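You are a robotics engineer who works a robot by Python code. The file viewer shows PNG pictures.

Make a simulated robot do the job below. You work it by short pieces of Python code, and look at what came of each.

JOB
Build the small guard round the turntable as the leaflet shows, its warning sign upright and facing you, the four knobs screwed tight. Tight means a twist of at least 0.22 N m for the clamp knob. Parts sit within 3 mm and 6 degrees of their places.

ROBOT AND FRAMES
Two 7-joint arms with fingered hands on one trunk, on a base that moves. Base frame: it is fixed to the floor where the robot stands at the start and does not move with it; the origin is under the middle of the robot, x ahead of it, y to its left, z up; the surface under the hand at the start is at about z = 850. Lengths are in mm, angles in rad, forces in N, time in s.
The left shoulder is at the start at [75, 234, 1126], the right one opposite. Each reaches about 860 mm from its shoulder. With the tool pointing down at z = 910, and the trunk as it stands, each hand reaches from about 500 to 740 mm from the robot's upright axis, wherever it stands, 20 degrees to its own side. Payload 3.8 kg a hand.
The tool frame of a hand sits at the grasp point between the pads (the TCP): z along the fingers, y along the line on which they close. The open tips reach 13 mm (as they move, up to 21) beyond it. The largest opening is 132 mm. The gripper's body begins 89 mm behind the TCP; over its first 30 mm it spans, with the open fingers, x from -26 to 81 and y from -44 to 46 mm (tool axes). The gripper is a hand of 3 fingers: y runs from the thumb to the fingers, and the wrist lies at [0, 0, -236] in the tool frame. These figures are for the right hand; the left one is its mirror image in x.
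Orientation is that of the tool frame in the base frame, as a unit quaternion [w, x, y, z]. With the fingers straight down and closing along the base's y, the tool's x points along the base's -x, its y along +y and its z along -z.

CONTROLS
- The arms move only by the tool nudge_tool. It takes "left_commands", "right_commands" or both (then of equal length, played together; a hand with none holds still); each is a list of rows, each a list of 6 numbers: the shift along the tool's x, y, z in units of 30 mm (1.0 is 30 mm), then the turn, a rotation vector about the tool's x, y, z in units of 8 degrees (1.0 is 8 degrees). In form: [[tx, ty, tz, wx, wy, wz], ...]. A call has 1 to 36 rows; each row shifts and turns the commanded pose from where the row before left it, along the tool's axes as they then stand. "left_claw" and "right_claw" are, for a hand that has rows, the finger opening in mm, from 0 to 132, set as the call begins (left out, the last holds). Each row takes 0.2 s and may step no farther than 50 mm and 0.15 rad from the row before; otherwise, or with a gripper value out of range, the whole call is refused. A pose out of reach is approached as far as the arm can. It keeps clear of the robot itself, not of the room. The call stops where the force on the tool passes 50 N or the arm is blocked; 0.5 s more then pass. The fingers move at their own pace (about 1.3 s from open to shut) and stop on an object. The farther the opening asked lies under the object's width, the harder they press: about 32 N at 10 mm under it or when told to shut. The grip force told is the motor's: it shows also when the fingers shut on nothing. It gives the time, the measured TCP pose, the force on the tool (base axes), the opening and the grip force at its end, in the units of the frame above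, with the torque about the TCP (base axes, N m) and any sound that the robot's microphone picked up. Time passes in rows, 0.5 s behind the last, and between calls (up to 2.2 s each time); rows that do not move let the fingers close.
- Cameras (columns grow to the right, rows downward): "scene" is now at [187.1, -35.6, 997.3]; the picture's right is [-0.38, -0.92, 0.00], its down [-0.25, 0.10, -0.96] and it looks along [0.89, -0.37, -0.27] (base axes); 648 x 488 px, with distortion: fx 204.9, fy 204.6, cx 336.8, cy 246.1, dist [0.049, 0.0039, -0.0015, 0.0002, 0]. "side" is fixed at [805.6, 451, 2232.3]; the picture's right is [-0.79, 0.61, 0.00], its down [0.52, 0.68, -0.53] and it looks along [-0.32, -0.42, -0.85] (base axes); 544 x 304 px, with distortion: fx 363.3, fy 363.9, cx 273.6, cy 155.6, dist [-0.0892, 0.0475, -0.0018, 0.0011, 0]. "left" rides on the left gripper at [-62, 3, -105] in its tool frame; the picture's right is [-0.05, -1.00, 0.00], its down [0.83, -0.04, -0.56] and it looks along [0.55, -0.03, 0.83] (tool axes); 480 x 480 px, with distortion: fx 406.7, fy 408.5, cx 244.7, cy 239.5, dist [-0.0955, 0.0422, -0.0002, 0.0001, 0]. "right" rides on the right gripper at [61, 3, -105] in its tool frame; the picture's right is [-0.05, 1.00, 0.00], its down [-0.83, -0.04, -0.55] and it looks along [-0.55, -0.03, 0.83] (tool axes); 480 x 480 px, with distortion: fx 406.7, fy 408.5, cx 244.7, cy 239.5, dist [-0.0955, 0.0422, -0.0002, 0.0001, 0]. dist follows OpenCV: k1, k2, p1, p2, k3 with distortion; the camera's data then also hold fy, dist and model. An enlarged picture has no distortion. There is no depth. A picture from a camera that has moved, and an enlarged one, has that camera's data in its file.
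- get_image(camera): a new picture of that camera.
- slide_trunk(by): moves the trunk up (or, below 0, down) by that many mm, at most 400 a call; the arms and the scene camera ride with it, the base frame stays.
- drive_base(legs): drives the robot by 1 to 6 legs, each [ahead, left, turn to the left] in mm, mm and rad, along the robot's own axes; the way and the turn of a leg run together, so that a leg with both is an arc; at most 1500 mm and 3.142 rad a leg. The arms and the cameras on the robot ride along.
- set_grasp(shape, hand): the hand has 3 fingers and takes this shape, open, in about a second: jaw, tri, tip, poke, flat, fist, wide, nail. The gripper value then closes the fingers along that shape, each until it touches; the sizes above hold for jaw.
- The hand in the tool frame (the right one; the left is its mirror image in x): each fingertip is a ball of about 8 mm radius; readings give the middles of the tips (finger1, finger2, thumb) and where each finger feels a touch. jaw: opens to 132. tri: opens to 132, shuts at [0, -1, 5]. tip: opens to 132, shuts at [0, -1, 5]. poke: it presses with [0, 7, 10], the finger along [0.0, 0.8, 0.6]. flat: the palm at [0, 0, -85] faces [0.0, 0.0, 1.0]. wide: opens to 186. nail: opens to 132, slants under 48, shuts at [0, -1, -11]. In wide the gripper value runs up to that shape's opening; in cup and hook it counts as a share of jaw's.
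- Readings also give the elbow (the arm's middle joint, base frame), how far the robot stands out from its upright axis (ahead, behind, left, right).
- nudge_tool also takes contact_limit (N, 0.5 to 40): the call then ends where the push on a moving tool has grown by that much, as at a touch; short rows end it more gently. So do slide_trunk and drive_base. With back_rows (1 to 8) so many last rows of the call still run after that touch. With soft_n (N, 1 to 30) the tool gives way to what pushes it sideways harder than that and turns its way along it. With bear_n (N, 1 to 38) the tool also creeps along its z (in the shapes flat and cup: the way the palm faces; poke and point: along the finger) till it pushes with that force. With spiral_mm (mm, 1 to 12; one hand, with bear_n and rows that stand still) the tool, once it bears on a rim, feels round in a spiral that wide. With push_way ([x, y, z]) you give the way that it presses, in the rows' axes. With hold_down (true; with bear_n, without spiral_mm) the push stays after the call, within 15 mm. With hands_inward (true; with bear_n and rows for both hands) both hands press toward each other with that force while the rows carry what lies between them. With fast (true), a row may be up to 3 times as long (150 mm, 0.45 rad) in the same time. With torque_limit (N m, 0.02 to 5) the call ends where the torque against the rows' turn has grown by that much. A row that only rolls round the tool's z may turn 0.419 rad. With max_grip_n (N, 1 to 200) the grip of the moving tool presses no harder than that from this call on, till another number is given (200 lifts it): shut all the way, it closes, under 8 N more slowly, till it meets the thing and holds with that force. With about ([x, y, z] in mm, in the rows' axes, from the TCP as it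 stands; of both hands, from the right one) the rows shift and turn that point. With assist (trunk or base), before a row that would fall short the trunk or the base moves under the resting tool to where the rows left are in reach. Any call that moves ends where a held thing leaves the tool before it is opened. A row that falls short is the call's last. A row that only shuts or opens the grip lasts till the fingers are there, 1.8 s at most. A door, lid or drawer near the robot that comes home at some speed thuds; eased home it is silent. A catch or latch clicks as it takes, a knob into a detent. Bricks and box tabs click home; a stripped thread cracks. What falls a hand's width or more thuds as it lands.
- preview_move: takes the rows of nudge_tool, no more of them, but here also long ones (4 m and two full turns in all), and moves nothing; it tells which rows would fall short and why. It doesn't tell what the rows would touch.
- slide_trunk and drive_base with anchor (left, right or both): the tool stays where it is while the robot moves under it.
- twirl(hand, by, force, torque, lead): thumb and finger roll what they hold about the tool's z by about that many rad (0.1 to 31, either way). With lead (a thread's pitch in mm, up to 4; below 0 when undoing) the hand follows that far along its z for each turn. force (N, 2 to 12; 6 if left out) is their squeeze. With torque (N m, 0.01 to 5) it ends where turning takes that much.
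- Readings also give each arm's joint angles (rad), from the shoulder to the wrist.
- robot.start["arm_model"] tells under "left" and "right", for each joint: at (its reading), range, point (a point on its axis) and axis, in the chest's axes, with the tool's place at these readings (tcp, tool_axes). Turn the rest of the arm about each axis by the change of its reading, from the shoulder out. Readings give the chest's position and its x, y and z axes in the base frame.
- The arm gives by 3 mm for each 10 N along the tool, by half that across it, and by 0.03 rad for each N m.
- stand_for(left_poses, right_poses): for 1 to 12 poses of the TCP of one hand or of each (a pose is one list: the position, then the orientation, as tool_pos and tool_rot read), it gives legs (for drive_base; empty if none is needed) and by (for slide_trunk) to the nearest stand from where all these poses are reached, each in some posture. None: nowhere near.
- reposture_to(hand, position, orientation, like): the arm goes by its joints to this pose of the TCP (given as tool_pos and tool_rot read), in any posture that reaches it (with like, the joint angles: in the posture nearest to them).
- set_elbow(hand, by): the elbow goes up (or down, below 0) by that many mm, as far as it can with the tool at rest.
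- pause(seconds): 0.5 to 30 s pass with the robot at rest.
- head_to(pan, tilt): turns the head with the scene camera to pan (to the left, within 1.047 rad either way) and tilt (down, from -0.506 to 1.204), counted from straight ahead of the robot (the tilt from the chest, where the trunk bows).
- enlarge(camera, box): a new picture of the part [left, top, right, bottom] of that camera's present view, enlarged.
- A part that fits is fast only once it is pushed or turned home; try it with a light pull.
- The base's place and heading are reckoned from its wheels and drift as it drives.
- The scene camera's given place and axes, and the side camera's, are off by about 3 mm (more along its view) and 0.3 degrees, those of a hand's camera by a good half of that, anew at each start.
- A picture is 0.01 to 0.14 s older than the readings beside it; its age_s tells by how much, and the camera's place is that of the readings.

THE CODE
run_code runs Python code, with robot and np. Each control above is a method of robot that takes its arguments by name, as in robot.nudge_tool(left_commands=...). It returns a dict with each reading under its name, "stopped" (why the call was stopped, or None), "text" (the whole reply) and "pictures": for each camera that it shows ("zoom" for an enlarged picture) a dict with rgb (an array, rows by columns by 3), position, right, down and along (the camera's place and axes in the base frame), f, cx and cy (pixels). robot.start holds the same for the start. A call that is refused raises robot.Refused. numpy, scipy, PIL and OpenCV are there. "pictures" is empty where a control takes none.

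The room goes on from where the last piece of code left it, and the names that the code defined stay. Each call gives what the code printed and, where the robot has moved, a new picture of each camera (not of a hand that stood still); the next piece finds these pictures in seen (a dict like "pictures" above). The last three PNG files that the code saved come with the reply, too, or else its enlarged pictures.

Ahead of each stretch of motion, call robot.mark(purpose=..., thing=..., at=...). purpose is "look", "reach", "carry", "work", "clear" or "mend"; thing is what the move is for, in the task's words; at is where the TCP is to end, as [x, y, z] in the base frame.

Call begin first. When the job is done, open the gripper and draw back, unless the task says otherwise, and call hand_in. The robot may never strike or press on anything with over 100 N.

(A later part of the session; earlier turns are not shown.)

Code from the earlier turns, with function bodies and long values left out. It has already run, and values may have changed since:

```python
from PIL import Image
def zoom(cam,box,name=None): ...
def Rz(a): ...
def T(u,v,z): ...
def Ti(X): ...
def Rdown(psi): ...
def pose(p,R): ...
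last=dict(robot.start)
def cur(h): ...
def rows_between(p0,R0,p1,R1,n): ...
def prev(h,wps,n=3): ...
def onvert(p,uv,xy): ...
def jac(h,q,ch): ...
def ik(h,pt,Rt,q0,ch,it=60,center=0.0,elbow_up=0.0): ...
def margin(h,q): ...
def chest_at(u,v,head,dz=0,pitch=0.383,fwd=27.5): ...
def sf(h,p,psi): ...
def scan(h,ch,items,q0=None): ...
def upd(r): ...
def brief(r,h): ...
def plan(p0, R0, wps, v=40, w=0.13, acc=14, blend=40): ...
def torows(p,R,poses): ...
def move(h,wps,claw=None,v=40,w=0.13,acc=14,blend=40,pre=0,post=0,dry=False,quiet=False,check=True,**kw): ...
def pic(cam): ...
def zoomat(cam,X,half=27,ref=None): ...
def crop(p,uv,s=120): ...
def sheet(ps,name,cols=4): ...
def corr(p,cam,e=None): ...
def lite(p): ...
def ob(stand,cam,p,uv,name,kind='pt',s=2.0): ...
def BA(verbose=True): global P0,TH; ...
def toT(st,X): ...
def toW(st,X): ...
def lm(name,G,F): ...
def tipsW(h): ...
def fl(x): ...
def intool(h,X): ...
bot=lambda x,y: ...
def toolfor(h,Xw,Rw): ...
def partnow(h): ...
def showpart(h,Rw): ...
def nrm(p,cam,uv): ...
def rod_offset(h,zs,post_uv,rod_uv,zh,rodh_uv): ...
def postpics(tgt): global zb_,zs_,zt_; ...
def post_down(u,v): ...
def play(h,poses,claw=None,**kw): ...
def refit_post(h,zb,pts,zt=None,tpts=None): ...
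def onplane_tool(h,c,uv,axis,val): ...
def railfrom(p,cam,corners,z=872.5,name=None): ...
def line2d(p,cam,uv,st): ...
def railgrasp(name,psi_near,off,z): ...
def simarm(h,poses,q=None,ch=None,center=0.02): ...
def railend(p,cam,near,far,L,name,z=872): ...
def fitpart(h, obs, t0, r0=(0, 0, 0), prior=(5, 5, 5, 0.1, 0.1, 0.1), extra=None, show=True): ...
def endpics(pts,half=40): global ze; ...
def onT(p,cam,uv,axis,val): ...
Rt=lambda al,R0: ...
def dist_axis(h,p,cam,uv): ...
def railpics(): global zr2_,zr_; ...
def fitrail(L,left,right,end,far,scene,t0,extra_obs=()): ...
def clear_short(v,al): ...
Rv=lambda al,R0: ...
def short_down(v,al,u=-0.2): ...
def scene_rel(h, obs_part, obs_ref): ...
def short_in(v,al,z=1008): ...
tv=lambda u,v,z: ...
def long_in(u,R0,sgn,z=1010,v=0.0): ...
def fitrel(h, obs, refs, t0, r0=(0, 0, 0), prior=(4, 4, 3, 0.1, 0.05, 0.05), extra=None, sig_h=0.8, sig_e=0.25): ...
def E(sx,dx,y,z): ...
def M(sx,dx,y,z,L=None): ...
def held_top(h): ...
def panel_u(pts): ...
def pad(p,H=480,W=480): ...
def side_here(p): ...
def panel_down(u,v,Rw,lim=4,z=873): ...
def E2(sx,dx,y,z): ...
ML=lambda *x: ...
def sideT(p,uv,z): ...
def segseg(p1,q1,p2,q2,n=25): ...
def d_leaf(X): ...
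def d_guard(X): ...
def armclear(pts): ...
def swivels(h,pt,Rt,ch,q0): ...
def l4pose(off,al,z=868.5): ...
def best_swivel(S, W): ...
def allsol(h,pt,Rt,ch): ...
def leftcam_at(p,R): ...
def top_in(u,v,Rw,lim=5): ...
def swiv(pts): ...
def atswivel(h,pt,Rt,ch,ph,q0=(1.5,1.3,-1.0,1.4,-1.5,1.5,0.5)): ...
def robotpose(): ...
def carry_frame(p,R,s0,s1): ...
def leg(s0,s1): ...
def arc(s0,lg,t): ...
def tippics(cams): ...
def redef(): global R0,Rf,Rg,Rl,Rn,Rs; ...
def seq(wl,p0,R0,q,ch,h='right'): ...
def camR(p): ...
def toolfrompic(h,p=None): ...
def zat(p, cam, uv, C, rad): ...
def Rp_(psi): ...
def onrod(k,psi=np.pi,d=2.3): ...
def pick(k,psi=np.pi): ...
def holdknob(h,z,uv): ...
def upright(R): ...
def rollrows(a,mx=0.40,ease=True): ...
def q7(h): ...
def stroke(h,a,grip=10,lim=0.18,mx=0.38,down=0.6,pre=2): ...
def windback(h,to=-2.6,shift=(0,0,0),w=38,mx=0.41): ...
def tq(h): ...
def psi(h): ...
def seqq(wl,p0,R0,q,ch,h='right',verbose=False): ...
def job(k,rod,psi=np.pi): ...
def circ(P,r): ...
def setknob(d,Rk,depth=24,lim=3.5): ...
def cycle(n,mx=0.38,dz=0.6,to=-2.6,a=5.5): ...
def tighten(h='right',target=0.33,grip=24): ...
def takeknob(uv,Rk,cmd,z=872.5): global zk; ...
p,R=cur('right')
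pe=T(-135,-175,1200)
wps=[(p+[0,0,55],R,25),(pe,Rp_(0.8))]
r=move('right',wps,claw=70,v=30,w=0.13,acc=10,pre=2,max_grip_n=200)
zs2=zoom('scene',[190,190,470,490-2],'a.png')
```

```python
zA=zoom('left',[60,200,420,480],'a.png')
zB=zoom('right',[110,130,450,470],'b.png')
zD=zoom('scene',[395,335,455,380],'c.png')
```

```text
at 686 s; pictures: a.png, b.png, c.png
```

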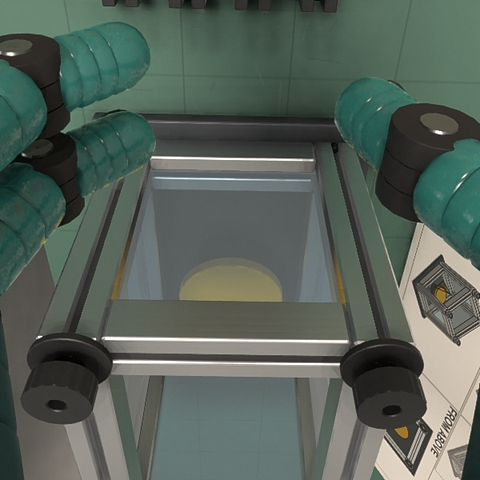

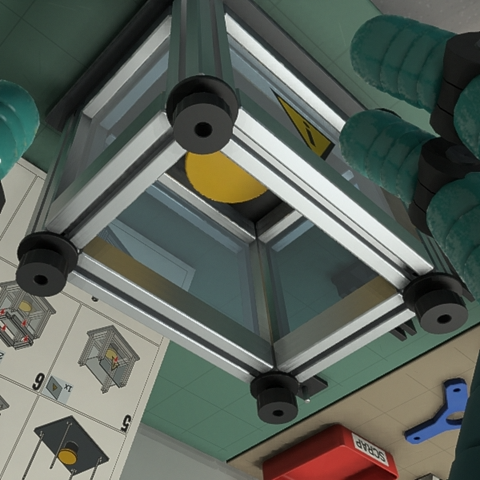

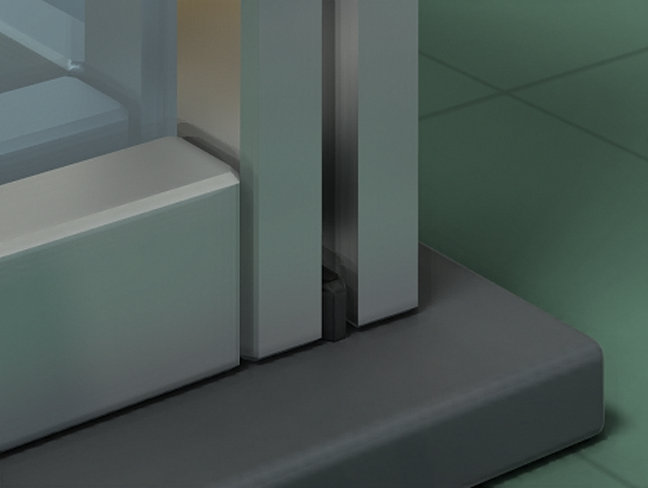

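```python
P=[onT(zD,'scene',uv,2,863.2) for uv in [(259,360),(417,308)]];d=P[1]-P[0];print('post D face',np.round(P,1),np.degrees(np.arctan2(d[0],-d[1])).round(1))
P=[onT(zD,'scene',uv,2,863.2) for uv in [(0,455),(239,366)]];d=P[1]-P[0];print('lower rail',np.round(P,1),np.degrees(np.arctan2(d[0],-d[1])).round(1))
for k,uv in {'D':(204,129),'C':(41,280),'B':(279,413),'A':(443,318)}.items(): print(k,onT(zB,'right',uv,2,1060.5).round(1))
for k,uv in {'A':(56,405),'B':(392,409)}.items(): print(k,onT(zA,'left',uv,2,1060.5).round(1))
ref=pic('scene');z1=zoomat('scene',T(-85,110,872),half=28,ref=ref);Image.fromarray(z1['rgb']).save('a.png')
z2=zoomat('left',T(75,120,1032),half=45);Image.fromarray(z2['rgb']).save('b.png')
z3=zoomat('right',T(75,-115,1035),half=45);Image.fromarray(z3['rgb']).save('c.png')
```

```text
post D face [[ -90.   -96.1  863.2]
 [ -90.6 -122.8  863.2]] -1.4
lower rail [[-90.3 -55.2 863.2]
 [-89.8 -92.9 863.2]] 0.8
D [ -75.5 -108.8 1060.5]
C [  74.4 -108.2 1060.5]
B [  72.6  110.7 1060.5]
A [ -75.9  108.5 1060.5]
A [ -74.4  112.4 1060.5]
B [  74.4  113.6 1060.5]
at 686 s; pictures: a.png, b.png, c.png
```

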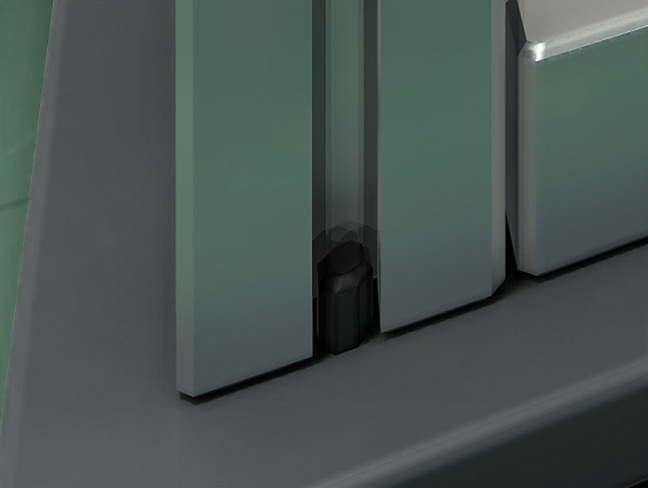

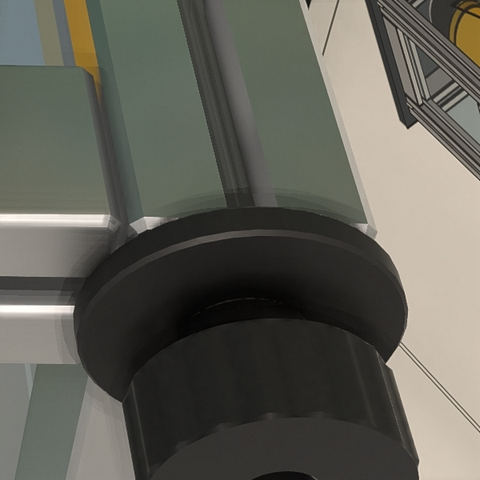

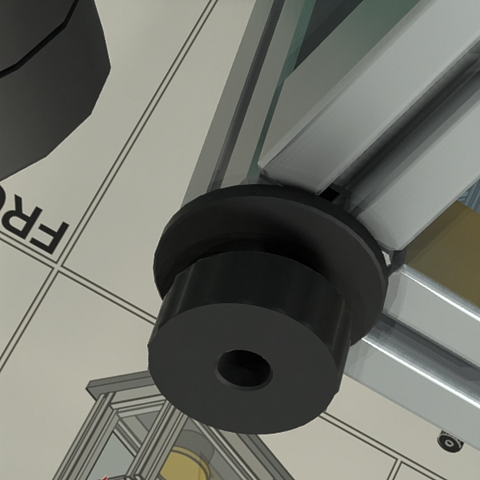

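```python
P=[onT(z1,'scene',uv,2,863.2) for uv in [(193,397),(492,297)]];d=P[1]-P[0];print('post A',np.round(P,1),np.degrees(np.arctan2(d[0],-d[1])).round(1))
P=[onT(z2,'left',uv,2,1035) for uv in [(143,217),(366,223)]];d=P[1]-P[0];print('post B',np.round(P,1),np.degrees(np.arctan2(d[1],d[0])).round(1))
print(Ti(cur('left')[0]),last['left_gripper_width'],Ti(cur('right')[0]),last['right_gripper_width'])
```

```text
post A [[-90.5 123.4 863.2]
 [-91.3  96.4 863.2]] -1.8
post B [[  61.4  126.5 1035. ]
 [  88.2  126.2 1035. ]] -0.7
[   5.81  275.48 1084.7 ] 44.4 [-136.35 -173.79 1201.2 ] 68.5
at 686 s; pictures: none, as the robot has not moved
```

Request:
hand_in()

```text
Handed in.
```

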